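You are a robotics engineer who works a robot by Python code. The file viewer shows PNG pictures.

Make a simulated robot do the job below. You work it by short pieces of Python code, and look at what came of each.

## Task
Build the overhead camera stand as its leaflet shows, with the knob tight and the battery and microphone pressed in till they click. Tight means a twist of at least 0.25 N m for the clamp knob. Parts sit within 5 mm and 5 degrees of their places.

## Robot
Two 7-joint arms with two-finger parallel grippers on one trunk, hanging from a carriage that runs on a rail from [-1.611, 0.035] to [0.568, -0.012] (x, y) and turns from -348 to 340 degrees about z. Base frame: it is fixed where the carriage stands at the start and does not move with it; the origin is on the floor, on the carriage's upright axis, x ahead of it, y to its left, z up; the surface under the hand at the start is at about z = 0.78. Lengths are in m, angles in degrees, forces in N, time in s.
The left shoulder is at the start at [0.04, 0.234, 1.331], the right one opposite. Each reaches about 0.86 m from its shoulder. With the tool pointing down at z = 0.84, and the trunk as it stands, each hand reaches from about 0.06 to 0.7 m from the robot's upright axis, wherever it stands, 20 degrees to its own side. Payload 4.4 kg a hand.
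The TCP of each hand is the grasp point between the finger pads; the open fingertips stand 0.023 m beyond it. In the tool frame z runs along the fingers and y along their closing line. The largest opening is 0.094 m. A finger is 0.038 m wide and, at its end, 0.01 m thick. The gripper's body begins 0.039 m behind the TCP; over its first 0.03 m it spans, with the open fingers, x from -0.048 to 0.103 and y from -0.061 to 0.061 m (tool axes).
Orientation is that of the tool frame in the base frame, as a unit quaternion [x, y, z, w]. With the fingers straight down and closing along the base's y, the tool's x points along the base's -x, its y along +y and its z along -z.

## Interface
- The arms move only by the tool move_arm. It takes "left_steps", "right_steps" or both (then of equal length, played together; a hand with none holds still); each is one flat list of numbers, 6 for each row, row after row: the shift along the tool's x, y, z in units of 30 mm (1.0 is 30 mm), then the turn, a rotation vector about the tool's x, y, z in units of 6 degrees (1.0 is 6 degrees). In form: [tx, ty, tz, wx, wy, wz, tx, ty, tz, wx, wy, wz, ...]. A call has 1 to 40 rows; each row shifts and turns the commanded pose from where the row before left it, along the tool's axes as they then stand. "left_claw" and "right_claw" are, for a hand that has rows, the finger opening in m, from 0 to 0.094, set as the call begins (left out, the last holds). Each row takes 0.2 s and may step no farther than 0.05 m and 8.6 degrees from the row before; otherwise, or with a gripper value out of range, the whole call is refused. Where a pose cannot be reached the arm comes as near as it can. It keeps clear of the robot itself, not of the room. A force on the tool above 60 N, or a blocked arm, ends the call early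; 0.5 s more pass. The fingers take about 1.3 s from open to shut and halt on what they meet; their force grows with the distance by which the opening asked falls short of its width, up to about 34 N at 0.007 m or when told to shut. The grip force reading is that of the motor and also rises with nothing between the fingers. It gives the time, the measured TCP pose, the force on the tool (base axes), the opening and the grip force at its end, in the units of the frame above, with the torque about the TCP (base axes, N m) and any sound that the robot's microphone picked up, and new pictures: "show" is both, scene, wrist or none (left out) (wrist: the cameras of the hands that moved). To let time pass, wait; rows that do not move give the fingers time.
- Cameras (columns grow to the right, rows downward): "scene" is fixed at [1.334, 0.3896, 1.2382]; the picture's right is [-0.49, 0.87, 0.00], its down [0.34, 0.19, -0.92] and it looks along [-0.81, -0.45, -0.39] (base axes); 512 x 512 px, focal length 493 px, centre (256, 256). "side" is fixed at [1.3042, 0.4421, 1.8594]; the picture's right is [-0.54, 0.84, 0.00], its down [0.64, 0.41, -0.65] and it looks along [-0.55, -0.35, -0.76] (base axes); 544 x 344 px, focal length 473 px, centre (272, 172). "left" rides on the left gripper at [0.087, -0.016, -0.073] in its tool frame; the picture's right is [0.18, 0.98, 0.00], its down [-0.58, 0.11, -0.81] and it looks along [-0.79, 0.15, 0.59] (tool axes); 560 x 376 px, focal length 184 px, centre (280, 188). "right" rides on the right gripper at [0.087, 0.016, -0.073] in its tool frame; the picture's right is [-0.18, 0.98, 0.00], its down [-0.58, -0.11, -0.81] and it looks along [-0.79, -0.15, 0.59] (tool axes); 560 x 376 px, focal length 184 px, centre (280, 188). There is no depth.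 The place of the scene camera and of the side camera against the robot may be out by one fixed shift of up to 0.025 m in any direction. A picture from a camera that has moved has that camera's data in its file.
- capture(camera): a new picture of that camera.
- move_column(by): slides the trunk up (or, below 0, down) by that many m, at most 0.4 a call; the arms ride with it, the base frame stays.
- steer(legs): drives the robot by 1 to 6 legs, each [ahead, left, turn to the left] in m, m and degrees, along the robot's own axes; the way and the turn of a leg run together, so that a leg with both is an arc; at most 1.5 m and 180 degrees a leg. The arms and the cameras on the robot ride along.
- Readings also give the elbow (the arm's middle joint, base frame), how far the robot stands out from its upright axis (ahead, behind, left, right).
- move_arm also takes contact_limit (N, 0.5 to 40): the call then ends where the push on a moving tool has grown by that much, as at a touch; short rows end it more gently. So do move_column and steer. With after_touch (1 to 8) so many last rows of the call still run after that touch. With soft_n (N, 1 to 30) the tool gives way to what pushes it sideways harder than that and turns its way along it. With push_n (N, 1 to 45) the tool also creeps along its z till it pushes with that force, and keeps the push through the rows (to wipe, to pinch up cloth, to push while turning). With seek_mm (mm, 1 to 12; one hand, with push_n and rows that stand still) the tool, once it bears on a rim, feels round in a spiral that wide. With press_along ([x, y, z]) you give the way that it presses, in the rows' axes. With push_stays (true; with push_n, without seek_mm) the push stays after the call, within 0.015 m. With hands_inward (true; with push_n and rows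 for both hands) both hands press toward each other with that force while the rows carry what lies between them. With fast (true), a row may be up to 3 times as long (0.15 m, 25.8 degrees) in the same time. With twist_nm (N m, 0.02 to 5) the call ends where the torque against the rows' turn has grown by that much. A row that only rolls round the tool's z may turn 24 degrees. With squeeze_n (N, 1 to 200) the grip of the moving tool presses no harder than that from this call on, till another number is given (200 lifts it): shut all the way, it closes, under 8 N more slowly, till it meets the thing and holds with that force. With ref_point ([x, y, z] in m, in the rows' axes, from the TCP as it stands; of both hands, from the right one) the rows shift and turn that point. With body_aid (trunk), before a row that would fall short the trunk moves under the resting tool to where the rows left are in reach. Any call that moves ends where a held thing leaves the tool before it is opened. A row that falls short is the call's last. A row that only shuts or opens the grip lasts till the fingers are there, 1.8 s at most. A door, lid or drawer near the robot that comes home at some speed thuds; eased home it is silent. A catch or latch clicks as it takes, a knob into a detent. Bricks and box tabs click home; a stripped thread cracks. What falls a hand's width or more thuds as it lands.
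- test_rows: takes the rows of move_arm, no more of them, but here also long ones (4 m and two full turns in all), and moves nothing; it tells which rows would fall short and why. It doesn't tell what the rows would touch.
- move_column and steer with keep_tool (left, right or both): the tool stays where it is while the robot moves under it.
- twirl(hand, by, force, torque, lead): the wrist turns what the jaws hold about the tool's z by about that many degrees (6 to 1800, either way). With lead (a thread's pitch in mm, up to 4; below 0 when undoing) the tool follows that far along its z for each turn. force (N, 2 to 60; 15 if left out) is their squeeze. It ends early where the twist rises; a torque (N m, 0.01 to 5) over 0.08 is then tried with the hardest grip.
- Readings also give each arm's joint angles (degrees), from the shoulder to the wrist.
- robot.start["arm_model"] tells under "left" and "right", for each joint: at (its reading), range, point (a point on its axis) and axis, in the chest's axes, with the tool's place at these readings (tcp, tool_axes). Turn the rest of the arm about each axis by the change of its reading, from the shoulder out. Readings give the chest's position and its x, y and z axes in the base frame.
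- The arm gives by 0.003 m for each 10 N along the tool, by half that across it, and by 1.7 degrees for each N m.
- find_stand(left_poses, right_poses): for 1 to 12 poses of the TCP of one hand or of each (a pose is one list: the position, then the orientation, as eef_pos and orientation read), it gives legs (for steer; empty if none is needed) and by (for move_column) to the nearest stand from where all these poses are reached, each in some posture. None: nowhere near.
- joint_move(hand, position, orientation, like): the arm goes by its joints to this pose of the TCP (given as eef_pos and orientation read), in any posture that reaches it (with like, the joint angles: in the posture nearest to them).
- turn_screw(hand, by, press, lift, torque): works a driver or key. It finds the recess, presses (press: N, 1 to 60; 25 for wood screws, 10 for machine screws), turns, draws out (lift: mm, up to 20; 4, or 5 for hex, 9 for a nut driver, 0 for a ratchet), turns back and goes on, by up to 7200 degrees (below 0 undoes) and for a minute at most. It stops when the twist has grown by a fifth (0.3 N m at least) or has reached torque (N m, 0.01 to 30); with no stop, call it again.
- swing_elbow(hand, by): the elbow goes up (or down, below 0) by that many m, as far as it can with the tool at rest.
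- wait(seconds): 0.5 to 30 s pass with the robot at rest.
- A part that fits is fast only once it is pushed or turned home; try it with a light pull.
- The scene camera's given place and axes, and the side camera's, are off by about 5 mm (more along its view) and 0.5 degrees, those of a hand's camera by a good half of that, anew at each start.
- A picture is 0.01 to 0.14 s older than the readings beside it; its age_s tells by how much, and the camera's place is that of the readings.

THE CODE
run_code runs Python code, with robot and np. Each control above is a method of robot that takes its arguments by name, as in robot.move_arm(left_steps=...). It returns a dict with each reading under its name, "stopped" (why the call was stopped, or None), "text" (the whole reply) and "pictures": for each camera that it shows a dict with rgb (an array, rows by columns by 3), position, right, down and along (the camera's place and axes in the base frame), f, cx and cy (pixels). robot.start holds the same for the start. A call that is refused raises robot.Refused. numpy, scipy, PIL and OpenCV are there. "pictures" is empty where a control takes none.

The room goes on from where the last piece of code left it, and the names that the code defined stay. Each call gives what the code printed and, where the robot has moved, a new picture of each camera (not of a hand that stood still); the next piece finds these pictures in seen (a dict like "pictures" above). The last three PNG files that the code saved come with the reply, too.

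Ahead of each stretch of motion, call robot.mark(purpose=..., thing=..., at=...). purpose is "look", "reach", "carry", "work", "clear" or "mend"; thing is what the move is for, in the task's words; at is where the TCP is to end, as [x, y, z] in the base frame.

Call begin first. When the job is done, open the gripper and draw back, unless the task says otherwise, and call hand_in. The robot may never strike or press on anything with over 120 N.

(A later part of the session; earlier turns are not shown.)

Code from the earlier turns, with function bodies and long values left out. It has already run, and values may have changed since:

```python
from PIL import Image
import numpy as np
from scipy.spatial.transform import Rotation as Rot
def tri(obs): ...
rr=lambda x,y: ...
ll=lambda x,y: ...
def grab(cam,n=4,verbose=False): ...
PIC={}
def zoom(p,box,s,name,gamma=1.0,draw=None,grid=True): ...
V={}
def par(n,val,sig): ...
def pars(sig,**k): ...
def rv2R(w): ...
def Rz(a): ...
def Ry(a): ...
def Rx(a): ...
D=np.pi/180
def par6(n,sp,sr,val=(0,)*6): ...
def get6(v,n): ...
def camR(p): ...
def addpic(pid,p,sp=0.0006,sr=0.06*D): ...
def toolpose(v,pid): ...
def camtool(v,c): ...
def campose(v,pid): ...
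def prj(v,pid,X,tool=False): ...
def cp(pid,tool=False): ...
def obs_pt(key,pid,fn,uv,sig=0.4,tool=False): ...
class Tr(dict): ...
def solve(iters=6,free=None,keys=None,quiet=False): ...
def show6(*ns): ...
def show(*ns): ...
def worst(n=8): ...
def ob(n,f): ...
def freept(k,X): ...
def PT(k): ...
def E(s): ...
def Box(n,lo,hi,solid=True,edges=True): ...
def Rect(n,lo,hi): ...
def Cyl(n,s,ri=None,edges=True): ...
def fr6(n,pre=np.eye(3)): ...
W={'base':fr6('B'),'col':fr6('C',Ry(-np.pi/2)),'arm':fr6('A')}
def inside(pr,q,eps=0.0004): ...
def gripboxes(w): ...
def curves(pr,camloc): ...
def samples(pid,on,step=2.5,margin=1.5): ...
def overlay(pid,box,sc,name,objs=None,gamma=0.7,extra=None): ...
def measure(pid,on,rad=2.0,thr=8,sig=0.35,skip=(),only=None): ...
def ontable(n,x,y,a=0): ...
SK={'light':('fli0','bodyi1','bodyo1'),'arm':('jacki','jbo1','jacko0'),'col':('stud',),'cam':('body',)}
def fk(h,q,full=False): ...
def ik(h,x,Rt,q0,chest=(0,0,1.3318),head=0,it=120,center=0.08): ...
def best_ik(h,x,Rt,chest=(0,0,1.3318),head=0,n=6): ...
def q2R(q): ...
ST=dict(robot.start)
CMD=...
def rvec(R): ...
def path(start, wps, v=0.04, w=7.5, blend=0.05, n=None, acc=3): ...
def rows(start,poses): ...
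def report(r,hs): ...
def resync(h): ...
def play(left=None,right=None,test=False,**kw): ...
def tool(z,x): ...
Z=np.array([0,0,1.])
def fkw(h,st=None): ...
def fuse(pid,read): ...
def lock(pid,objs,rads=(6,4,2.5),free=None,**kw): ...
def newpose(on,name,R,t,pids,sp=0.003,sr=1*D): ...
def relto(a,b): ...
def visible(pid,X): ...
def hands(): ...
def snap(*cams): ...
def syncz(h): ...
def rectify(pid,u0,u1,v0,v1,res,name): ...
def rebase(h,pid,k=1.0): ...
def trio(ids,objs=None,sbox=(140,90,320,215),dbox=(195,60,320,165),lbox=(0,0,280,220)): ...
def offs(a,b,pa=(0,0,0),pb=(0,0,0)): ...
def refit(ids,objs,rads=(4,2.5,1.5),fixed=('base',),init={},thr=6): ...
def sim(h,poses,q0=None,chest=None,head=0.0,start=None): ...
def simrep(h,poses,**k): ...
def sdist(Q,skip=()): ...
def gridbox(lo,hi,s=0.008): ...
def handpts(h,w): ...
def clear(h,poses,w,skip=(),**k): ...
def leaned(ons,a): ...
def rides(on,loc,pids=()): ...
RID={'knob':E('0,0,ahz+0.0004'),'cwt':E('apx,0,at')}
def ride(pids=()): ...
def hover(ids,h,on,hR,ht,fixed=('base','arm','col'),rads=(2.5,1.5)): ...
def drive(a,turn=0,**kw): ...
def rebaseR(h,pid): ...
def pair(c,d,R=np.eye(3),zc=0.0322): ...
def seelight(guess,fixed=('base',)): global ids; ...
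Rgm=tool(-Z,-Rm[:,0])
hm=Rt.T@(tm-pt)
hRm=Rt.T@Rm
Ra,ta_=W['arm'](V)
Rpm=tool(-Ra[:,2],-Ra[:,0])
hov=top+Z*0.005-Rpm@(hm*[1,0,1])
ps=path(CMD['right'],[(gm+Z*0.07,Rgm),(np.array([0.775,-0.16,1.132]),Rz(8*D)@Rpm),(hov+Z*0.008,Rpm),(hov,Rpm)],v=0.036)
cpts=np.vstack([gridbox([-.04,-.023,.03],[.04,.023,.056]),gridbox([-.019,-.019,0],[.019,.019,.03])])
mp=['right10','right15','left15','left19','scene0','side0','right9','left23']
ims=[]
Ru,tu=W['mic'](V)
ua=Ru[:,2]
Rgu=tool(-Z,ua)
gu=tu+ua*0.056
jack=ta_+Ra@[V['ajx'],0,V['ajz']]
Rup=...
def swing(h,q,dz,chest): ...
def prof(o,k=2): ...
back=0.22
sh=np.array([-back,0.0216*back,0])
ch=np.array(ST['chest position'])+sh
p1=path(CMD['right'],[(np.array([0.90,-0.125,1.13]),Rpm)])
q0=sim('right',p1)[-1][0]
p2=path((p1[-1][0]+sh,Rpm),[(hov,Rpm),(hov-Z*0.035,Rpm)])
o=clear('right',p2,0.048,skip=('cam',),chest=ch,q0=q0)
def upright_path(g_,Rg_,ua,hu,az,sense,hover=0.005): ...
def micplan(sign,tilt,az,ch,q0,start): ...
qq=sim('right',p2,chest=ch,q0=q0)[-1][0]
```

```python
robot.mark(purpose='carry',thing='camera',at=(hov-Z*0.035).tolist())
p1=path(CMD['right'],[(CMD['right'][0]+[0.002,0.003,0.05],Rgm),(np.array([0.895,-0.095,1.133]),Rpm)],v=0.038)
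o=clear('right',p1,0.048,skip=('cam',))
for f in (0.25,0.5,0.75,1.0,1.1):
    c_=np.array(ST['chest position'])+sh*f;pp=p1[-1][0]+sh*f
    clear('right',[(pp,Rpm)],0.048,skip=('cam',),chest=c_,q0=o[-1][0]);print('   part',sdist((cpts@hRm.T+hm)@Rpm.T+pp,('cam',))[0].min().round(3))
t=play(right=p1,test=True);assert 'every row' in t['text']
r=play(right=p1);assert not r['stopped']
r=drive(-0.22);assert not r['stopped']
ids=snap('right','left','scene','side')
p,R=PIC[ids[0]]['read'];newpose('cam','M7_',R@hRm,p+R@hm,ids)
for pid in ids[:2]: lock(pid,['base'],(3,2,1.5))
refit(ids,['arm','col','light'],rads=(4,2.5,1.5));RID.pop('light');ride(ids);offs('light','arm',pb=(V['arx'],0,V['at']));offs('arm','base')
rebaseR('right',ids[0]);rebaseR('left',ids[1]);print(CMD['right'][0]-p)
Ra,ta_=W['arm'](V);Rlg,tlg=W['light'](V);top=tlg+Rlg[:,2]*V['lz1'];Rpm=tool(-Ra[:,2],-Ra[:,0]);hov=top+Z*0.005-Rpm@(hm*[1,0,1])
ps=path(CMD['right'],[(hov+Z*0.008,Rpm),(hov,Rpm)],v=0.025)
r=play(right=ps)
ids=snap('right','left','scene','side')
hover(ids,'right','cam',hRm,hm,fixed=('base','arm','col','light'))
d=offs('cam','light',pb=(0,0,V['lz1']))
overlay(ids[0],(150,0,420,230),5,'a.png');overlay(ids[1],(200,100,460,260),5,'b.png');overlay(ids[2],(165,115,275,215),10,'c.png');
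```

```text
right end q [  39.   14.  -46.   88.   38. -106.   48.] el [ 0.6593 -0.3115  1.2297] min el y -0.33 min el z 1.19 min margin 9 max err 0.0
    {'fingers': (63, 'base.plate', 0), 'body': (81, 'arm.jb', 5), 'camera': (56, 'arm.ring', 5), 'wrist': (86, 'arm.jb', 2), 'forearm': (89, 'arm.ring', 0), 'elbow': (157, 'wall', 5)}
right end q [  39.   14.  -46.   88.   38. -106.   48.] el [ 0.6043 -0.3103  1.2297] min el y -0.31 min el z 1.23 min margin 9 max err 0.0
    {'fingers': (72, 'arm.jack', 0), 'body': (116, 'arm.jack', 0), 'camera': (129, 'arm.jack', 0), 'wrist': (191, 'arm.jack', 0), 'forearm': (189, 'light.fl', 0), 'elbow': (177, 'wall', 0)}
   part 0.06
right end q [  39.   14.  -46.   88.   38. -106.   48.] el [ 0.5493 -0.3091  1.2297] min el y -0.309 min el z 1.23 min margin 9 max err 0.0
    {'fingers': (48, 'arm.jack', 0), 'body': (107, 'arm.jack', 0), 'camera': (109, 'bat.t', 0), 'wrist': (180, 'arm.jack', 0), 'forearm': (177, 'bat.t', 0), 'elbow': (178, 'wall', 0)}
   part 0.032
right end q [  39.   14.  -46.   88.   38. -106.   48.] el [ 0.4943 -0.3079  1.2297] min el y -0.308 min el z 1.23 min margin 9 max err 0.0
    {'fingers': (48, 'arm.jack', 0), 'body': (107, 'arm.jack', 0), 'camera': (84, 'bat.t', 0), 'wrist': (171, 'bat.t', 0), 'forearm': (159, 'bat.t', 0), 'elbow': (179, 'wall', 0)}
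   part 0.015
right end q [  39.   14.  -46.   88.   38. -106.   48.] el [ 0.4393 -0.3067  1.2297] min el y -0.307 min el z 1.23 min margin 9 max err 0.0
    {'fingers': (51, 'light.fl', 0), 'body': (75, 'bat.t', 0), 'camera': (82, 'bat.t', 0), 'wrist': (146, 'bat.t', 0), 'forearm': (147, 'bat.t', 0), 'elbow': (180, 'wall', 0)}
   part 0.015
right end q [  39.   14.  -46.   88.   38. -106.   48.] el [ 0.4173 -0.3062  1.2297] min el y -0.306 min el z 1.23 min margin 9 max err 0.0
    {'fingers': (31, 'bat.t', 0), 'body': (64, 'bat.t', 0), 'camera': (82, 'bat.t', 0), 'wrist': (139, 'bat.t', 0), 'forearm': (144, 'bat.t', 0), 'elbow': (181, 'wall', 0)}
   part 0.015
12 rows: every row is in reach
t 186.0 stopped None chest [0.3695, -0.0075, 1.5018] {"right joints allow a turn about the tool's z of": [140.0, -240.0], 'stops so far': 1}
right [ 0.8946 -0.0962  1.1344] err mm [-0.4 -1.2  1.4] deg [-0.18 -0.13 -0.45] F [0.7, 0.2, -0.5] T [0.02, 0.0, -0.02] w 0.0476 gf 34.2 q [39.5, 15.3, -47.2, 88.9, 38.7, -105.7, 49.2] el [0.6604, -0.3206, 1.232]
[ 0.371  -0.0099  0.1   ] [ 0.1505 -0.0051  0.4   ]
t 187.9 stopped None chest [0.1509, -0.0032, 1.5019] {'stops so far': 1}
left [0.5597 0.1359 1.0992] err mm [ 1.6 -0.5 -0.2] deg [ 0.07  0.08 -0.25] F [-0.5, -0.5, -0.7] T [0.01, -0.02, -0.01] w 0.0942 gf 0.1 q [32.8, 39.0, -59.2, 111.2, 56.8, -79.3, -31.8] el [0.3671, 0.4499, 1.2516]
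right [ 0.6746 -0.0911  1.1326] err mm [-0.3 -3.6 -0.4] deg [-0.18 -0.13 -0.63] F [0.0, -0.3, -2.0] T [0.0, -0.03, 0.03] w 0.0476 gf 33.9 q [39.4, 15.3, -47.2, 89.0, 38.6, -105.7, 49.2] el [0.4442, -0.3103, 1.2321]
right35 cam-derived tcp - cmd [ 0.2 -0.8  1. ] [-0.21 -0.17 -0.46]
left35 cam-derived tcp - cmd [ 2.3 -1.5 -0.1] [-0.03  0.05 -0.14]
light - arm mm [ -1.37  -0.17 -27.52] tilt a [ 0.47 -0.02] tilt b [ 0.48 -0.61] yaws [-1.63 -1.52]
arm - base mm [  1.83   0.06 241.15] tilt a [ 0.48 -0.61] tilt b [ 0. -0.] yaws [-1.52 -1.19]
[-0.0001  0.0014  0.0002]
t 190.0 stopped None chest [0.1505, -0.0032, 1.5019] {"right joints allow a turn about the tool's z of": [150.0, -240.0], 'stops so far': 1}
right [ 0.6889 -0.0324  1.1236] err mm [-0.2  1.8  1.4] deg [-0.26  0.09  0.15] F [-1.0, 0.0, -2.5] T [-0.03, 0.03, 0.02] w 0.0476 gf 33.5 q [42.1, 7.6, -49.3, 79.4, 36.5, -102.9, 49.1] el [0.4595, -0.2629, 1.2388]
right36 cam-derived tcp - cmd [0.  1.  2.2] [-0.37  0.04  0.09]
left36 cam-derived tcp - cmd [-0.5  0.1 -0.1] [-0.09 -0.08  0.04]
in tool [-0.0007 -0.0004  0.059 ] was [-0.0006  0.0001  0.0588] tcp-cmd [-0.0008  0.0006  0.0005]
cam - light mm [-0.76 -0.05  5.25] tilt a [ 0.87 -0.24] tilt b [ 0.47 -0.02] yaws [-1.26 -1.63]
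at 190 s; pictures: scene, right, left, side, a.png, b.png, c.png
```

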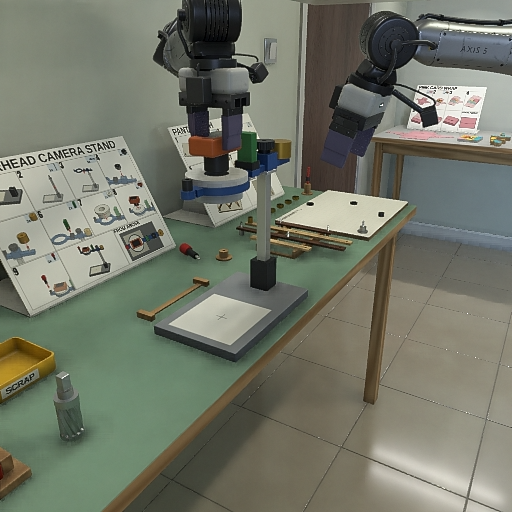

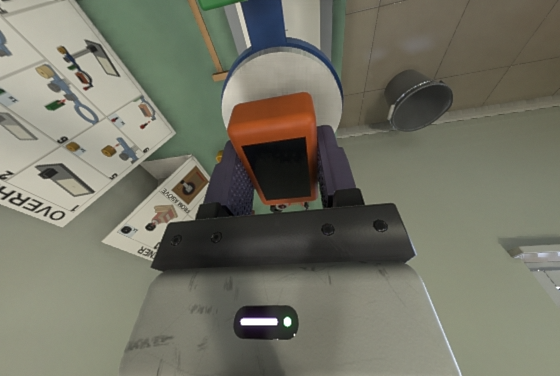

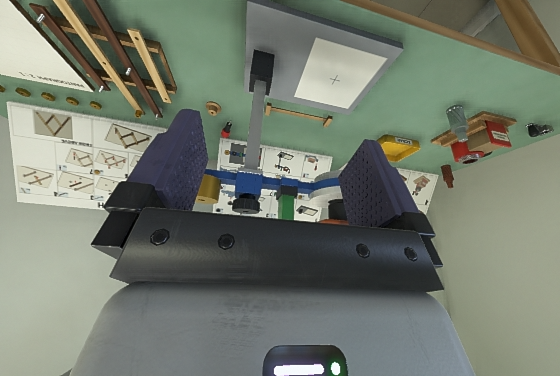

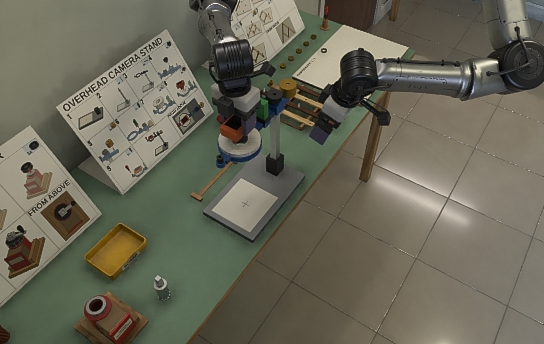

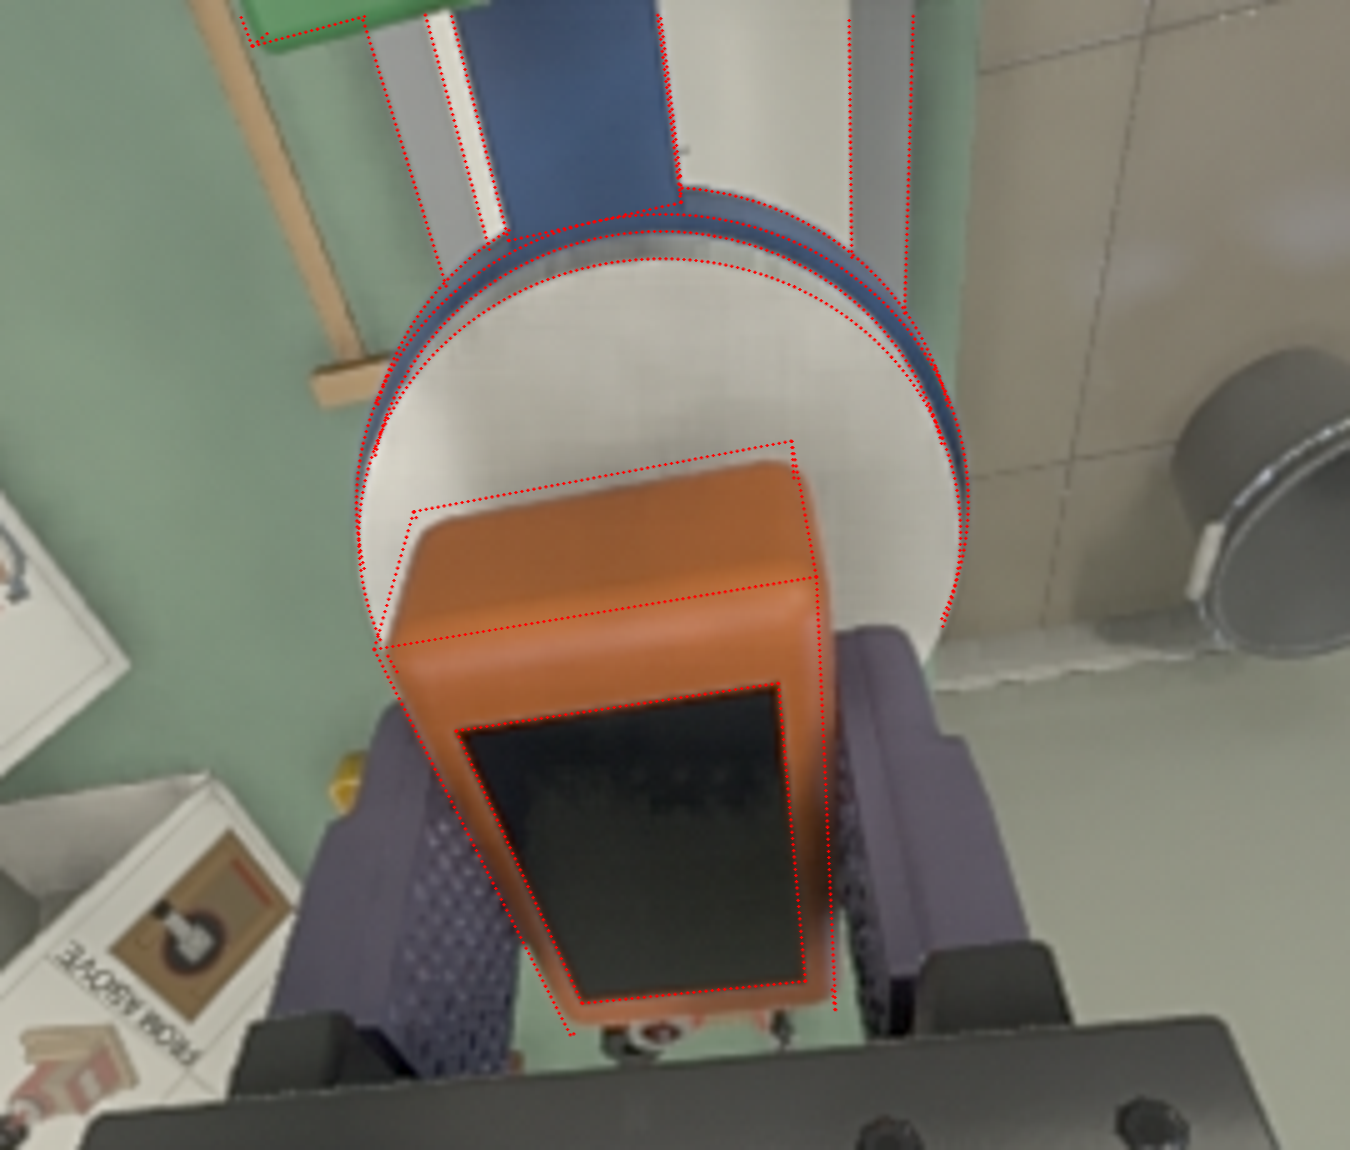

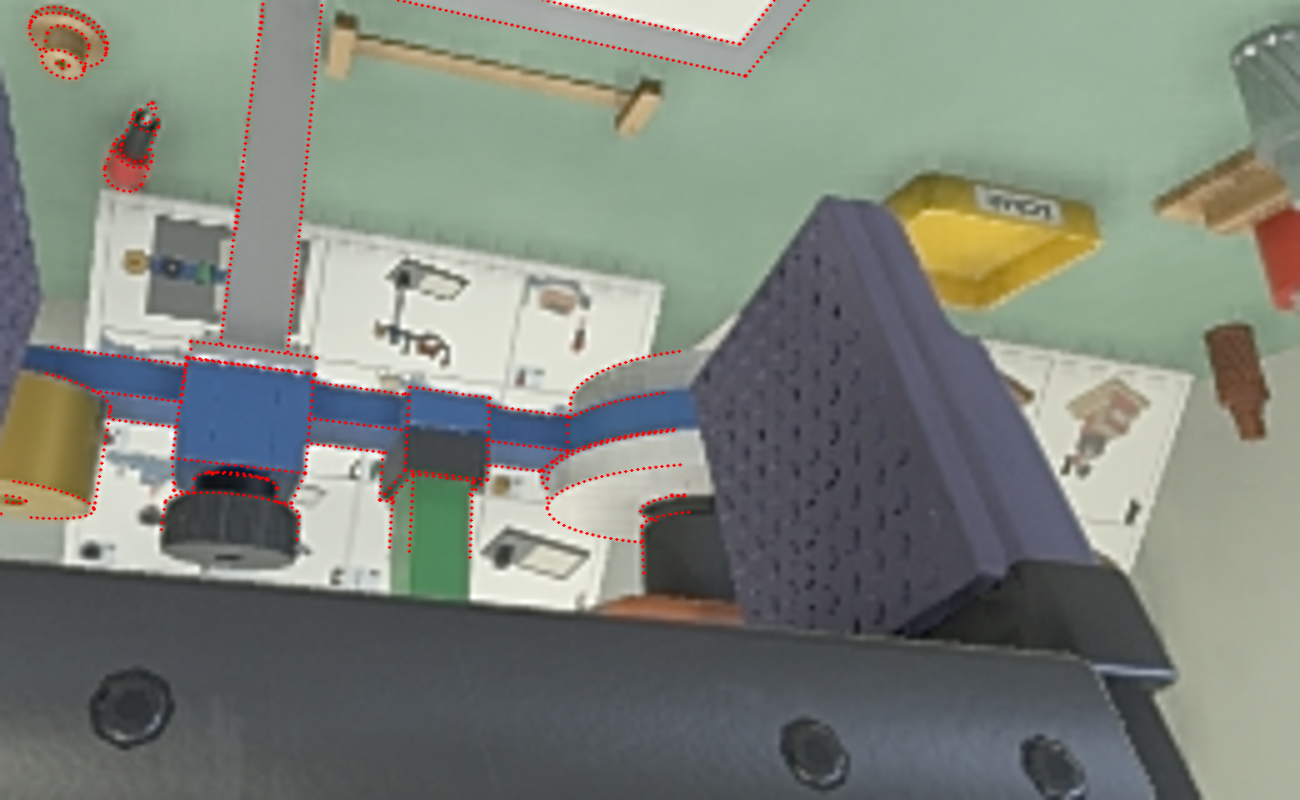

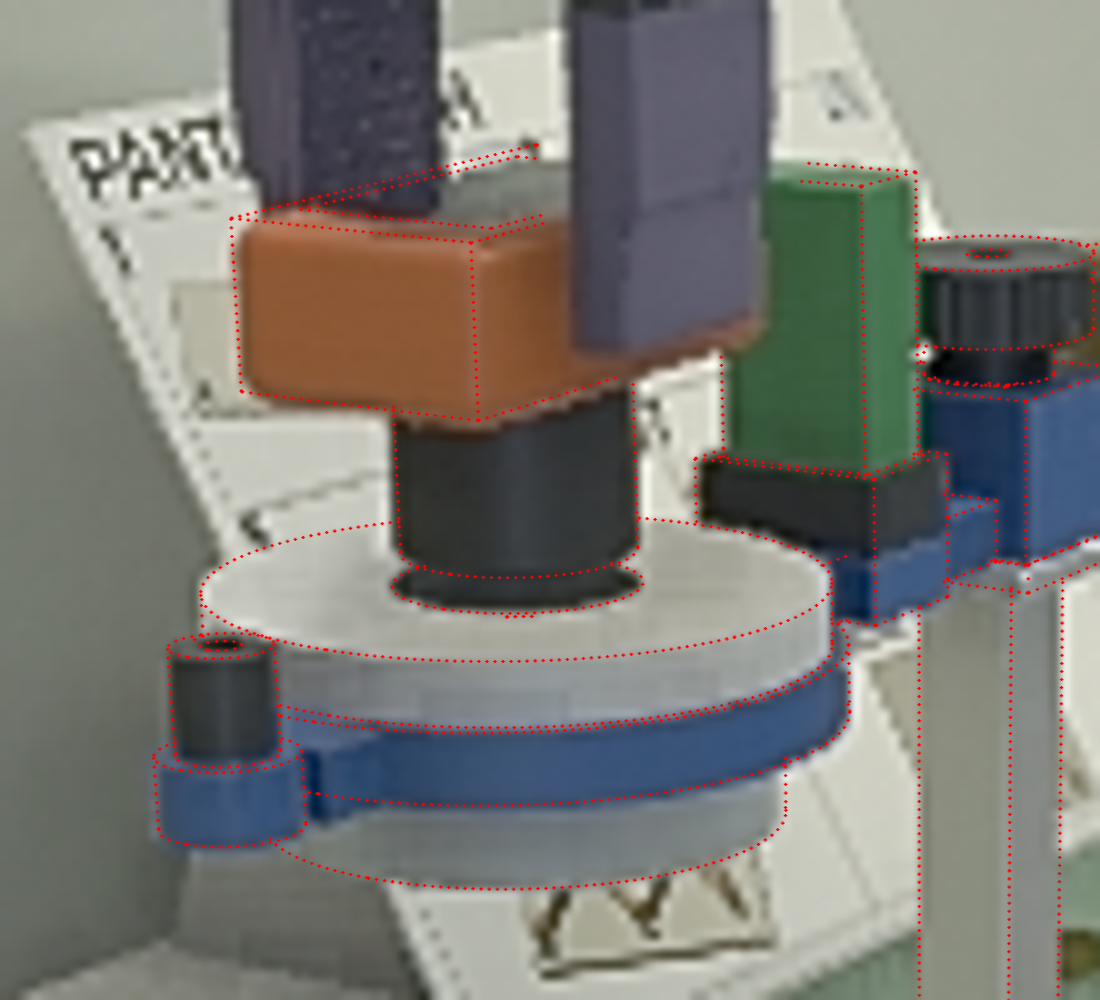

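```python
print({k:round(float(v),4) for k,v in V.items() if not any(c.isdigit() for c in k[:3]) and '_' not in k})
ids=snap('right','left','scene','side');print(ids)
overlay(ids[0],(140,60,460,330),3,'a.png',objs=['light','cam','arm'])
zoom(PIC[ids[1]],(0,0,560,376),2,'b.png',0.7)
zoom(PIC[ids[2]],(0,0,512,512),2,'c.png',0.7)
print(hm,hRm)
```

```text
{'cleft0': -0.0073, 'cleft1': 0.0002, 'cleft2': 0.0062, 'cleft3': 0.0027, 'cleft4': -0.0047, 'cleft5': -0.0048, 'cright0': 0.0028, 'cright1': -0.0002, 'cright2': -0.0023, 'cright3': 0.0044, 'cright4': 0.0022, 'cright5': -0.0002, 'cscene0': -0.0015, 'cscene1': 0.0117, 'cscene2': -0.002, 'cscene3': 0.0012, 'cscene4': 0.0055, 'cscene5': 0.0059, 'cside0': 0.0002, 'cside1': 0.0085, 'cside2': 0.0004, 'cside3': -0.0007, 'cside4': -0.0035, 'cside5': -0.0018, 'gsx': 0.0268, 'gsz': -0.0485, 'gsy1': 0.0386, 'gsy2': 0.0212, 'grx': 0.0262, 'gry': 0.046, 'grz': -0.0584, 'glx': 0.02, 'gly': 0.062, 'glz': -0.05, 'gfx': 0.0182, 'gfz': 0.0224, 'gfy': 0.0475, 'so': 0.019, 'sh': 0.0604, 'si': 0.01, 'px': 0.1497, 'pa': 0.069, 'pb': 0.0647, 'by': 0.0844, 'bt': 0.0163, 'pz': 0.0008, 'Pcolend-0': 0.7795, 'Pcolend-1': -0.1787, 'Pcolend-2': 0.8115, 'Pcolend+0': 0.7805, 'Pcolend+1': -0.1599, 'Pcolend+2': 0.812, 'Phub0': 0.5852, 'Phub1': -0.2635, 'Phub2': 0.8098, 'Ppin0': 0.5263, 'Ppin1': -0.2602, 'Ppin2': 0.8186, 'Pjack0': 0.8078, 'Pjack1': -0.2777, 'Pjack2': 0.8081, 'Pring0': 0.8719, 'Pring1': 0.0164, 'Pring2': 0.8194, 'Pcw0': 0.4438, 'Pcw1': -0.044, 'Pcw2': 0.8068, 'Pknob0': 0.4296, 'Pknob1': 0.0397, 'Pknob2': 0.7999, 'Pbat0': 0.3756, 'Pbat1': 0.0412, 'Pbat2': 0.8395, 'Pmichead0': 0.4464, 'Pmichead1': -0.2942, 'Pmichead2': 0.7935, 'Pmictip0': 0.4626, 'Pmictip1': -0.2419, 'Pmictip2': 0.7841, 'Pholder0': 0.4221, 'Pholder1': -0.1993, 'Pholder2': 0.7996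, 'Pstud0': 0.4982, 'Pstud1': -0.1609, 'Pstud2': 0.8019, 'cw': 0.0097, 'cc': 0.0177, 'ct': 0.0076, 'zt': 0.2685, 'zs': 0.2844, 'rs': 0.0034, 'ah': 0.0179, 'ahz': 0.0294, 'ai': 0.0081, 'aw': 0.0118, 'at': 0.0112, 'apx': -0.0598, 'apr': 0.0039, 'apz': 0.0385, 'abx': 0.0579, 'aba': 0.0121, 'abb': 0.0181, 'abz': 0.0252, 'abia': 0.0092, 'abib': 0.0152, 'arx': 0.1499, 'aro': 0.0529, 'ari': 0.0423, 'ajx': 0.2236, 'ajr': 0.0077, 'ajz': 0.0273, 'ajb': 0.0108, 'aji': 0.003, 'tz': 0.7803, 'lro': 0.0499, 'lri': 0.0199, 'lrb': 0.0422, 'wr': 0.0219, 'wh': 0.03, 'wi': 0.0041, 'kr': 0.0189, 'kb': 0.0118, 'ki': 0.0041, 'ta': 0.0088, 'tb': 0.0143, 'th': 0.061, 'tf': 0.008, 'ma': 0.04, 'mb': 0.022, 'mr': 0.0187, 'msa': 0.0286, 'msb': 0.0176, 'msx': 0.0001, 'hr': 0.0199, 'hi': 0.0032, 'Lx': 0.8717, 'Ly': 0.0179, 'La': -0.0573, 'Wtx': 0.446, 'Wty': -0.0427, 'Wta': 0.2127, 'Kx': 0.4303, 'Ky': 0.0402, 'Ka': 0.1517, 'Tx': 0.3741, 'Ty': 0.0411, 'Ta': 1.1819, 'Mx': 0.8568, 'My': -0.1579, 'Ma': 0.3693, 'Hx': 0.4203, 'Hy': -0.2016, 'Ha': -0.0321, 'Ux': 0.4628, 'Uy': -0.2417, 'Uz': 0.7861, 'Ua': -1.8824, 'Ue': 0.13}
right37 cam-derived tcp - cmd [0.  1.  2.2] [-0.37  0.04  0.09]
left37 cam-derived tcp - cmd [-0.5  0.1 -0.1] [-0.09 -0.08  0.04]
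['right37', 'left37', 'scene37', 'side37']
[-0.0006  0.0001  0.0588] [[-1.      0.0039 -0.0036]
 [ 0.0039  1.     -0.0058]
 [ 0.0035 -0.0058 -1.    ]]
at 190 s; pictures: a.png, b.png, c.png
```

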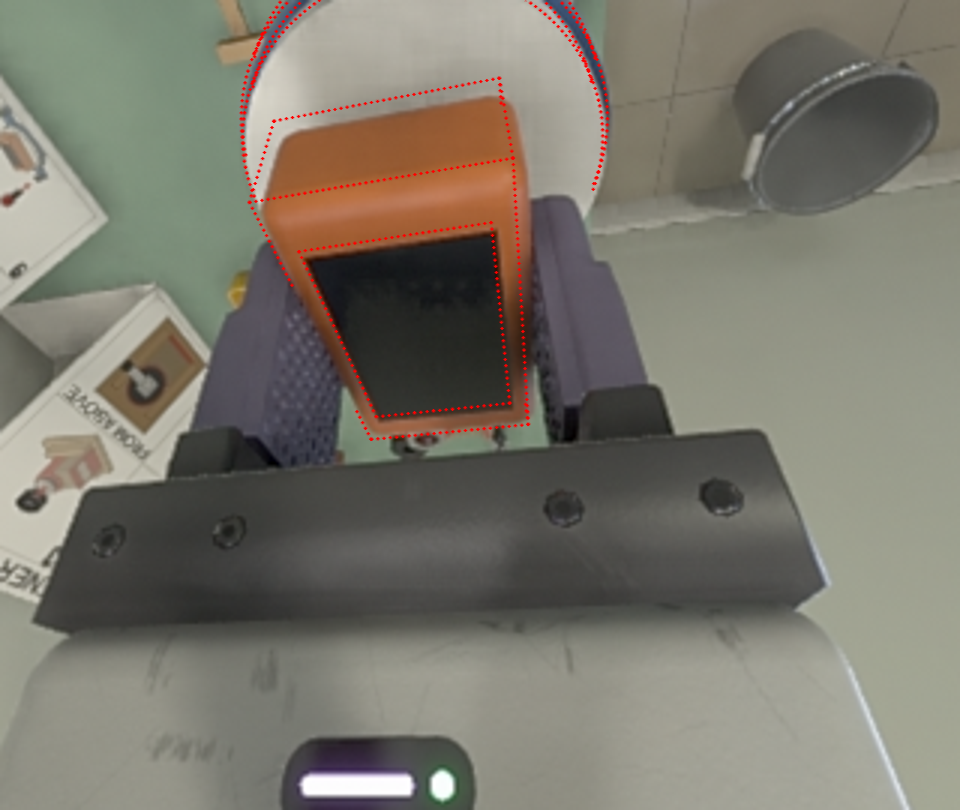

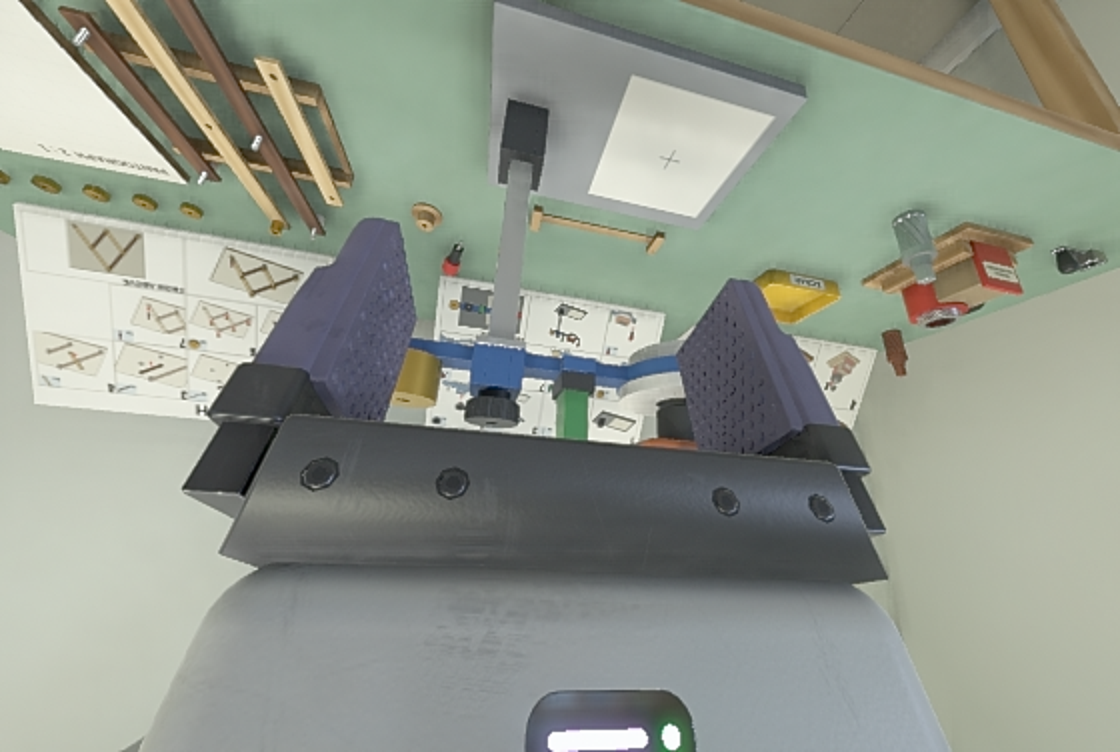

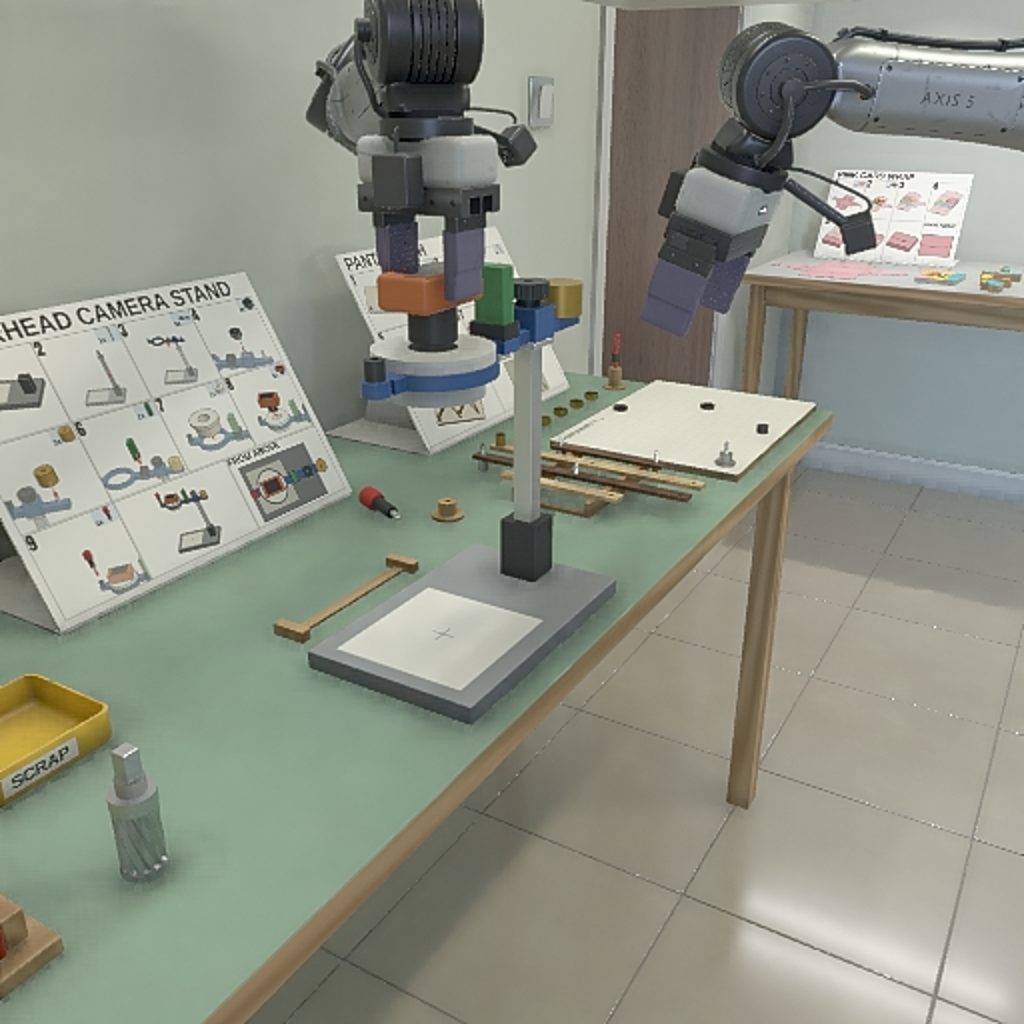

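```python
p,R=CMD['right']
lens=p+R@hm
R2=Rz(-0.2*D)@Ry(-0.3*D)@Rx(-0.15*D)@R
p2=lens+np.array([0.0007,0.0,-0.003])-R2@hm
ax=W['light'](V)[0][:,2]
p3=p2-ax*0.035
print(p,p2,p3,(R2@hRm)[:2,2]/D,(R@hRm)[:2,2]/D)
robot.mark(purpose='carry',thing='camera',at=[float(a) for a in p2-ax*0.032])
ps=[(p2,R2)]+[(p2-ax*s,R2) for s in (0.004,0.009,0.014,0.019,0.023,0.0265,0.029,0.0305,0.0317,0.0328,0.0339,0.035)]
r=play(right=ps,contact_limit=5,show='none')
print(r['text'])
```

```text
[ 0.6891 -0.0342  1.1222] [ 0.6895 -0.034   1.1192] [ 0.6892 -0.034   1.0842] [ 0.3742 -0.7992] [ 0.677  -0.9479]
t 192.9 stopped stopped in row 12 (right hand): the force on the tool changed by as much as was asked; the commanded pose now lies on the row's line, as far along as the tool got chest [0.1506, -0.0032, 1.5019] {"right joints allow a turn about the tool's z of": [150.0, -240.0], 'stops so far': 1, 'stopped in row 12 (right hand)': "the force on the tool changed by as much as was asked; the commanded pose now lies on the row's line, as far along as the tool got"}
right [ 0.6874 -0.0342  1.0893] err mm [-1.8 -0.2  5.1] deg [-0.22  0.39  0.35] F [0.3, -0.3, 1.3] T [-0.06, 0.03, -0.01] w 0.0476 gf 33.7 q [40.7, 7.1, -50.2, 75.3, 35.0, -98.4, 47.5] el [0.4468, -0.2585, 1.2337]
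t: 192.9
left_eef_pos: [0.5594, 0.1357, 1.0992]
left_orientation: [0.695, 0.703, -0.107, 0.106]
left_force: [0.3, -0.2, 0.2]
left_ft_torque: [0.03, -0.01, -0.02]
left_grip_width: 0.0942
left_gripper_force: 0.0
left_joint angles: [32.8, 39.0, -59.2, 111.2, 56.8, -79.3, -31.8]
left_elbow: [0.3682, 0.4467, 1.2516]
right_eef_pos: [0.6874, -0.0342, 1.0893]
right_orientation: [0.012, 1.0, 0.002, -0.005]
right_force: [0.3, -0.3, 1.3]
right_ft_torque: [-0.06, 0.03, -0.01]
right_grip_width: 0.0476
right_gripper_force: 33.7
right_joint angles: [40.7, 7.1, -50.2, 75.3, 35.0, -98.4, 47.5]
right_elbow: [0.4468, -0.2585, 1.2337]
right joints allow a turn about the tool's z of: [150.0, -240.0]
trunk travel left (down, up): [-0.639, 0.131]
robot x, y, heading: [0.1489, -0.0001, 0.6]
stands out: [0.595, 0.094, 0.528, 0.338]
chest position: [0.1506, -0.0032, 1.5019]
chest axes: [[1.0, 0.009, 0.0], [-0.009, 1.0, 0.0], [0.0, 0.0, 1.0]]
stops so far: 1
stopped in row 12 (right hand): the force on the tool changed by as much as was asked; the commanded pose now lies on the row's line, as far along as the tool got
at 193 s; pictures: scene, right, side
```

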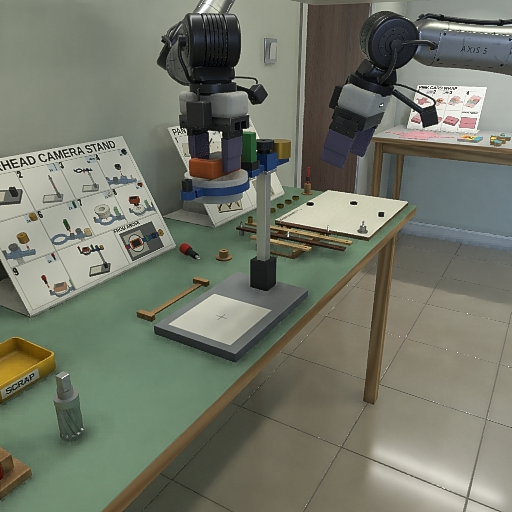

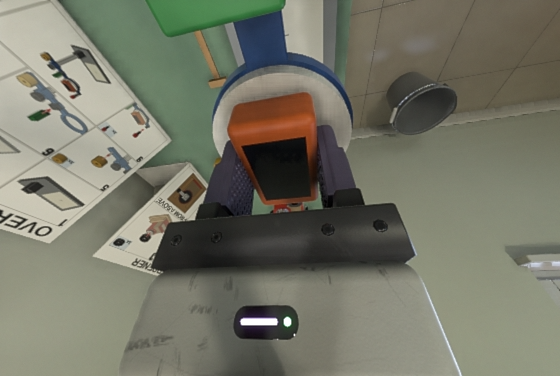

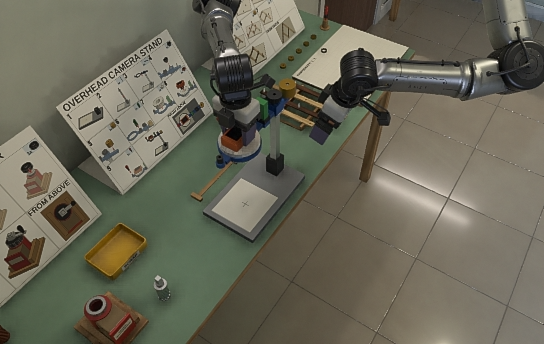

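```python
syncz('right')
ids=snap('right','left','scene','side');print(ids)
hover(ids,'right','cam',hRm,hm,fixed=('base','arm','col','light'))
d=offs('cam','light')
print(W['cam'](V)[1],W['light'](V)[1])
zoom(PIC[ids[0]],(140,0,460,270),3,'a.png',0.7)
zoom(PIC[ids[1]],(180,120,420,260),4,'b.png',0.7)
zoom(PIC[ids[2]],(160,110,310,230),6,'c.png',0.7)
```

```text
right38 cam-derived tcp - cmd [0.8 0.6 1.7] [-0.17  0.22  0.35]
left38 cam-derived tcp - cmd [-0.5 -0.  -0.1] [-0.1  -0.08  0.04]
['right38', 'left38', 'scene38', 'side38']
in tool [-0.0013 -0.0005  0.0594] was [-0.0006  0.0001  0.0588] tcp-cmd [-0.0003  0.0004  0.0004]
cam - light mm [ 0.87 -0.37  9.62] tilt a [ 0.53 -0.07] tilt b [ 0.47 -0.02] yaws [-1.3  -1.63]
[ 0.6898 -0.0339  1.0303] [ 0.6889 -0.0335  1.0207]
at 193 s; pictures: a.png, b.png, c.png
```

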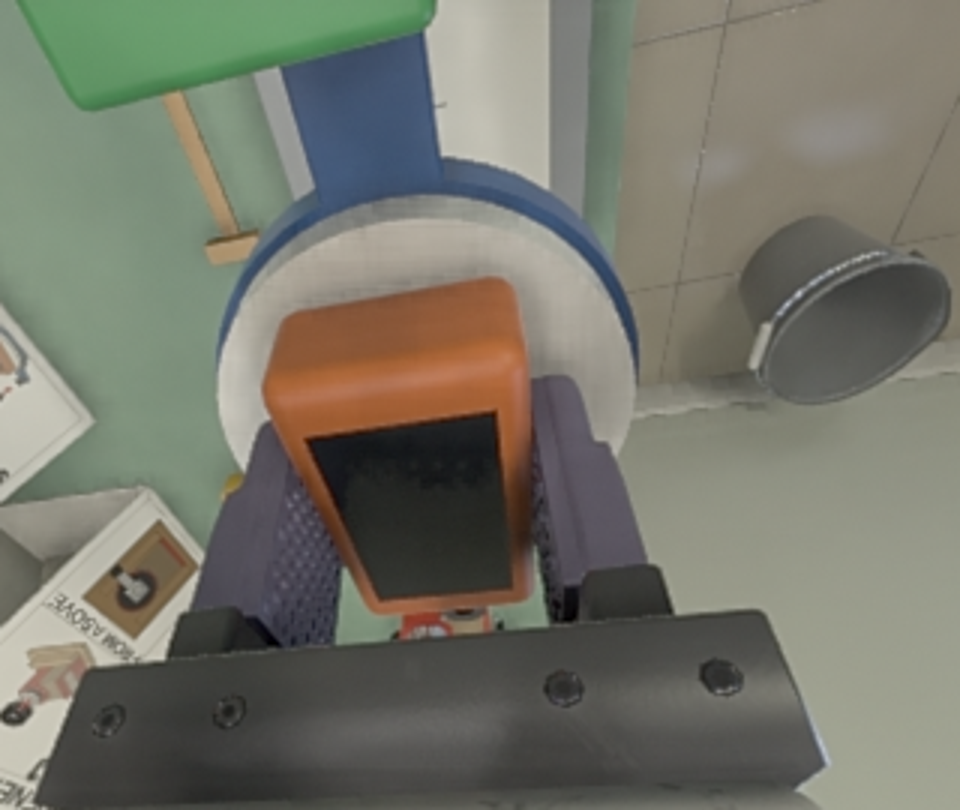

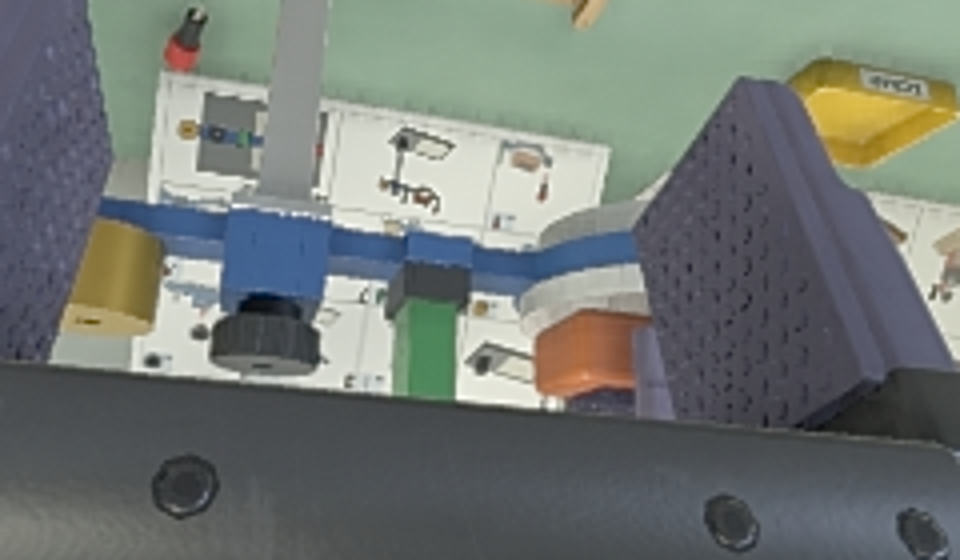

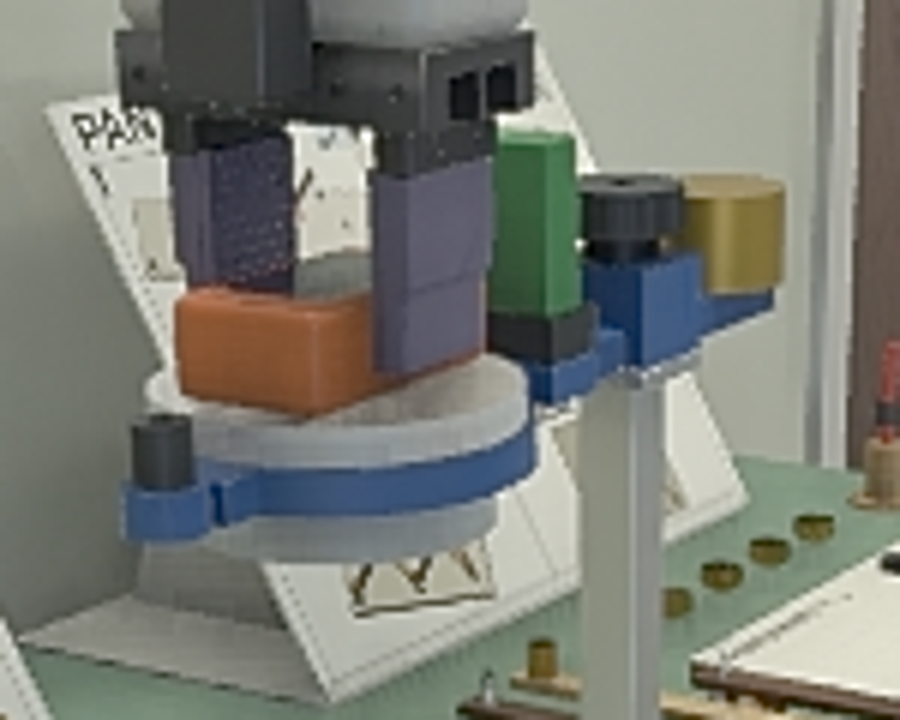

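```python
Ru,tu=W['mic'](V);ua=Ru[:,2];uh=ua*[1,1,0];uh/=np.linalg.norm(uh)
Ra,ta=W['arm'](V);jack=ta+Ra@[V['ajx'],0,V['ajz']];print('jack',jack)
ch=np.array(ST['chest position']);q0=np.array(ST['right_joint angles'])
def micgrasp(tilt,s,gap=0.003):
    Rg_=tool(-Z*np.cos(tilt*D)-uh*np.sin(tilt*D),uh);hc=tu+ua*s
    low=max((Rg_@[sx,0,0.023])[2]*-1 for sx in(-.019,.019));g_=hc-Rg_[:,2]*((V['tz']+gap+low-hc[2])/-Rg_[2,2])
    return g_,Rg_
g_,Rg_=micgrasp(-5,0.052);print(g_,Rg_, 'mic axis in tool',Rg_.T@ua,'tip in tool',Rg_.T@(tu-g_),'head in tool',Rg_.T@(tu+ua*0.056-g_))
p,R=CMD['right']
def outpath(start):
    p,R=start
    return path(start,[(p+Z*0.04,R),(np.array([0.685,-0.14,1.11]),R),(np.array([0.60,-0.21,0.92]),R@rv2R(rvec(R.T@Rg_)*0.5)),(g_+Z*0.05,Rg_)])
p3=outpath((p,R));print(len(p3))
for dz in (0,-0.02,-0.03,-0.04):
    q=q0 if dz==0 else swing('right',q0,dz,ch)
    print('dz',dz,np.round(q))
    o=clear('right',p3+[(g_,Rg_)],0.06,skip=('mic',),chest=ch,q0=q);prof(o)
    p4=path((g_,Rg_),upright_path(g_,Rg_,ua,Rg_.T@(tu-g_),78,-1));p4+=[(p4[-1][0]-Z*0.019,p4[-1][1])]
    o=clear('right',p4,0.024,skip=('mic',),chest=ch,q0=o[-1][0]);prof(o)
```

```text
jack [ 0.7641 -0.0355  1.0637]
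[ 0.4474 -0.2896  0.8079] [[-0.3054 -0.9518 -0.0267]
 [-0.9482  0.3066 -0.083 ]
 [ 0.0872 -0.     -0.9962]] mic axis in tool [ 0.9991 -0.     -0.0427] tip in tool [-0.052  -0.      0.0174] head in tool [0.004 0.    0.015]
18
dz 0 [ 41.   7. -50.  75.  35. -98.  48.]
right end q [ 15.  37. -71.  75.  33. -54. -22.] el [ 0.2846 -0.4385  1.1986] min el y -0.469 min el z 1.199 min margin 12 max err 0.0
    {'fingers': (7, 'cam.body', 1), 'body': (38, 'light.fl', 7), 'camera': (3, 'leaflet', 18), 'wrist': (81, 'light.fl', 9), 'forearm': (68, 'wall', 17), 'elbow': (18, 'wall', 17)}
[[ -26  -27  -33  -36  -38  -39  -42  -45  -47  -44]
 [  35   37   39   40   39   39   38   36   33   33]
 [ -99 -103 -101  -95  -86  -77  -72  -66  -62  -54]
 [  48   48   44   33   20    8   -3  -12  -18  -22]]
right end q [ 32.  -3.  -0.  48.  88. -76.  80.] el [ 0.4133 -0.2204  1.1998] min el y -0.45 min el z 1.193 min margin 11 max err 0.0
    {'fingers': (3, 'cam.body', 32), 'body': (18, 'light.fl', 32), 'camera': (7, 'leaflet', 0), 'wrist': (82, 'arm.ring', 10), 'forearm': (86, 'wall', 1), 'elbow': (37, 'wall', 2)}
[[ -44  -45  -43  -41  -39  -37  -35  -33  -31  -30  -30  -30  -29  -28  -25  -22  -22]
 [  33   33   36   39   41   46   52   57   61   65   71   77   83   87   88   87   88]
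 [ -56  -63  -71  -78  -84  -90  -96 -100 -103 -104 -104 -102  -97  -90  -81  -76  -76]
 [ -21  -16   -7    3   13   21   27   33   40   48   55   64   74   83   88   85   80]]
dz -0.02 [  35.    2.  -39.   75.   23. -103.   40.]
right end q [  8.  34. -57.  75.  28. -58. -30.] el [ 0.2538 -0.4253  1.1826] min el y -0.455 min el z 1.179 min margin 7 max err 0.0
    {'fingers': (7, 'cam.body', 1), 'body': (38, 'light.fl', 7), 'camera': (3, 'leaflet', 18), 'wrist': (81, 'light.fl', 9), 'forearm': (80, 'wall', 17), 'elbow': (32, 'wall', 17)}
[[ -23  -24  -29  -33  -35  -37  -40  -43  -45  -43]
 [  23   25   28   30   30   31   31   30   29   28]
 [-103 -108 -107 -100  -91  -82  -76  -71  -66  -58]
 [  40   40   35   25   13    1  -10  -20  -26  -30]]
right end q [ 33.  -9.  17.  48.  72. -84.  78.] el [ 0.4158 -0.1851  1.2057] min el y -0.435 min el z 1.171 min margin 6 max err 0.0
    {'fingers': (3, 'cam.body', 32), 'body': (18, 'light.fl', 32), 'camera': (7, 'leaflet', 0), 'wrist': (82, 'arm.ring', 10), 'forearm': (83, 'leaflet2', 0), 'elbow': (52, 'wall', 1)}
[[ -43  -44  -41  -39  -36  -34  -32  -30  -29  -28  -28  -27  -26  -24  -21  -18  -19]
 [  28   28   30   31   32   35   39   43   47   50   55   61   66   70   71   71   72]
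 [ -59  -67  -75  -82  -89  -95 -101 -106 -108 -109 -109 -107 -104  -99  -91  -85  -84]
 [ -29  -24  -14   -4    7   15   21   29   37   45   53   62   72   81   86   84   78]]
dz -0.03 [  32.   -3.  -31.   75.   15. -105.   34.]
right end q [  4.  31. -48.  75.  25. -61. -35.] el [ 0.2333 -0.4114  1.1715] min el y -0.44 min el z 1.165 min margin 5 max err 0.0
    {'fingers': (7, 'cam.body', 1), 'body': (38, 'light.fl', 7), 'camera': (3, 'leaflet', 18), 'wrist': (81, 'light.fl', 9), 'forearm': (80, 'leaflet2', 18), 'elbow': (47, 'wall', 17)}
[[ -20  -21  -26  -30  -32  -34  -38  -42  -44  -41]
 [  15   16   19   22   24   25   26   26   26   25]
 [-105 -110 -109 -103  -94  -85  -79  -73  -69  -61]
 [  34   34   29   19    7   -5  -15  -25  -31  -35]]
right end q [ 34. -14.  29.  48.  61. -89.  76.] el [ 0.4211 -0.1631  1.2147] min el y -0.42 min el z 1.158 min margin 4 max err 0.0
    {'fingers': (3, 'cam.body', 32), 'body': (18, 'light.fl', 32), 'camera': (7, 'leaflet', 0), 'wrist': (82, 'arm.ring', 10), 'forearm': (80, 'leaflet2', 0), 'elbow': (67, 'wall', 1)}
[[ -41  -42  -40  -37  -34  -32  -30  -28  -27  -26  -26  -26  -24  -22  -18  -15  -16]
 [  25   25   25   25   25   27   30   33   36   39   44   50   55   59   60   60   61]
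 [ -62  -69  -78  -85  -92  -98 -104 -109 -111 -111 -111 -111 -108 -104  -96  -90  -89]
 [ -35  -30  -19   -9    1   10   17   25   33   42   50   60   69   79   84   81   76]]
dz -0.04 [  29.  -10.  -20.   75.    1. -106.   24.]
right end q [ -2.  25. -34.  75.  18. -64. -45.] el [ 0.2038 -0.381   1.1549] min el y -0.405 min el z 1.146 min margin 3 max err 0.0
    {'fingers': (7, 'cam.body', 1), 'body': (38, 'light.fl', 7), 'camera': (3, 'leaflet', 18), 'wrist': (81, 'light.fl', 9), 'forearm': (82, 'bat.t', 0), 'elbow': (66, 'leaflet2', 17)}
[[ -16  -17  -21  -25  -28  -30  -34  -38  -40  -38]
 [   1    2    5    9   12   15   17   19   19   18]
 [-106 -112 -112 -106  -97  -88  -83  -77  -73  -64]
 [  24   23   18    9   -3  -14  -25  -35  -42  -45]]
right end q [ 39. -19.  47.  48.  44. -95.  71.] el [ 0.4337 -0.1365  1.2339] min el y -0.388 min el z 1.141 min margin 0 max err 0.0
    {'fingers': (3, 'cam.body', 32), 'body': (18, 'light.fl', 32), 'camera': (7, 'leaflet', 0), 'wrist': (82, 'arm.ring', 10), 'forearm': (87, 'light.fl', 32), 'elbow': (70, 'leaflet2', 1)}
[[ -38  -38  -36  -33  -30  -28  -26  -25  -24  -24  -24  -23  -21  -19  -15  -12  -14]
 [  18   18   16   14   13   13   15   17   19   22   27   32   37   41   43   44   44]
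 [ -65  -73  -81  -89  -95 -101 -108 -112 -114 -114 -114 -114 -113 -110 -104  -97  -95]
 [ -44  -40  -29  -18   -8    1    9   17   27   37   46   55   64   73   78   76   71]]
at 193 s; pictures: none, as the robot has not moved
```

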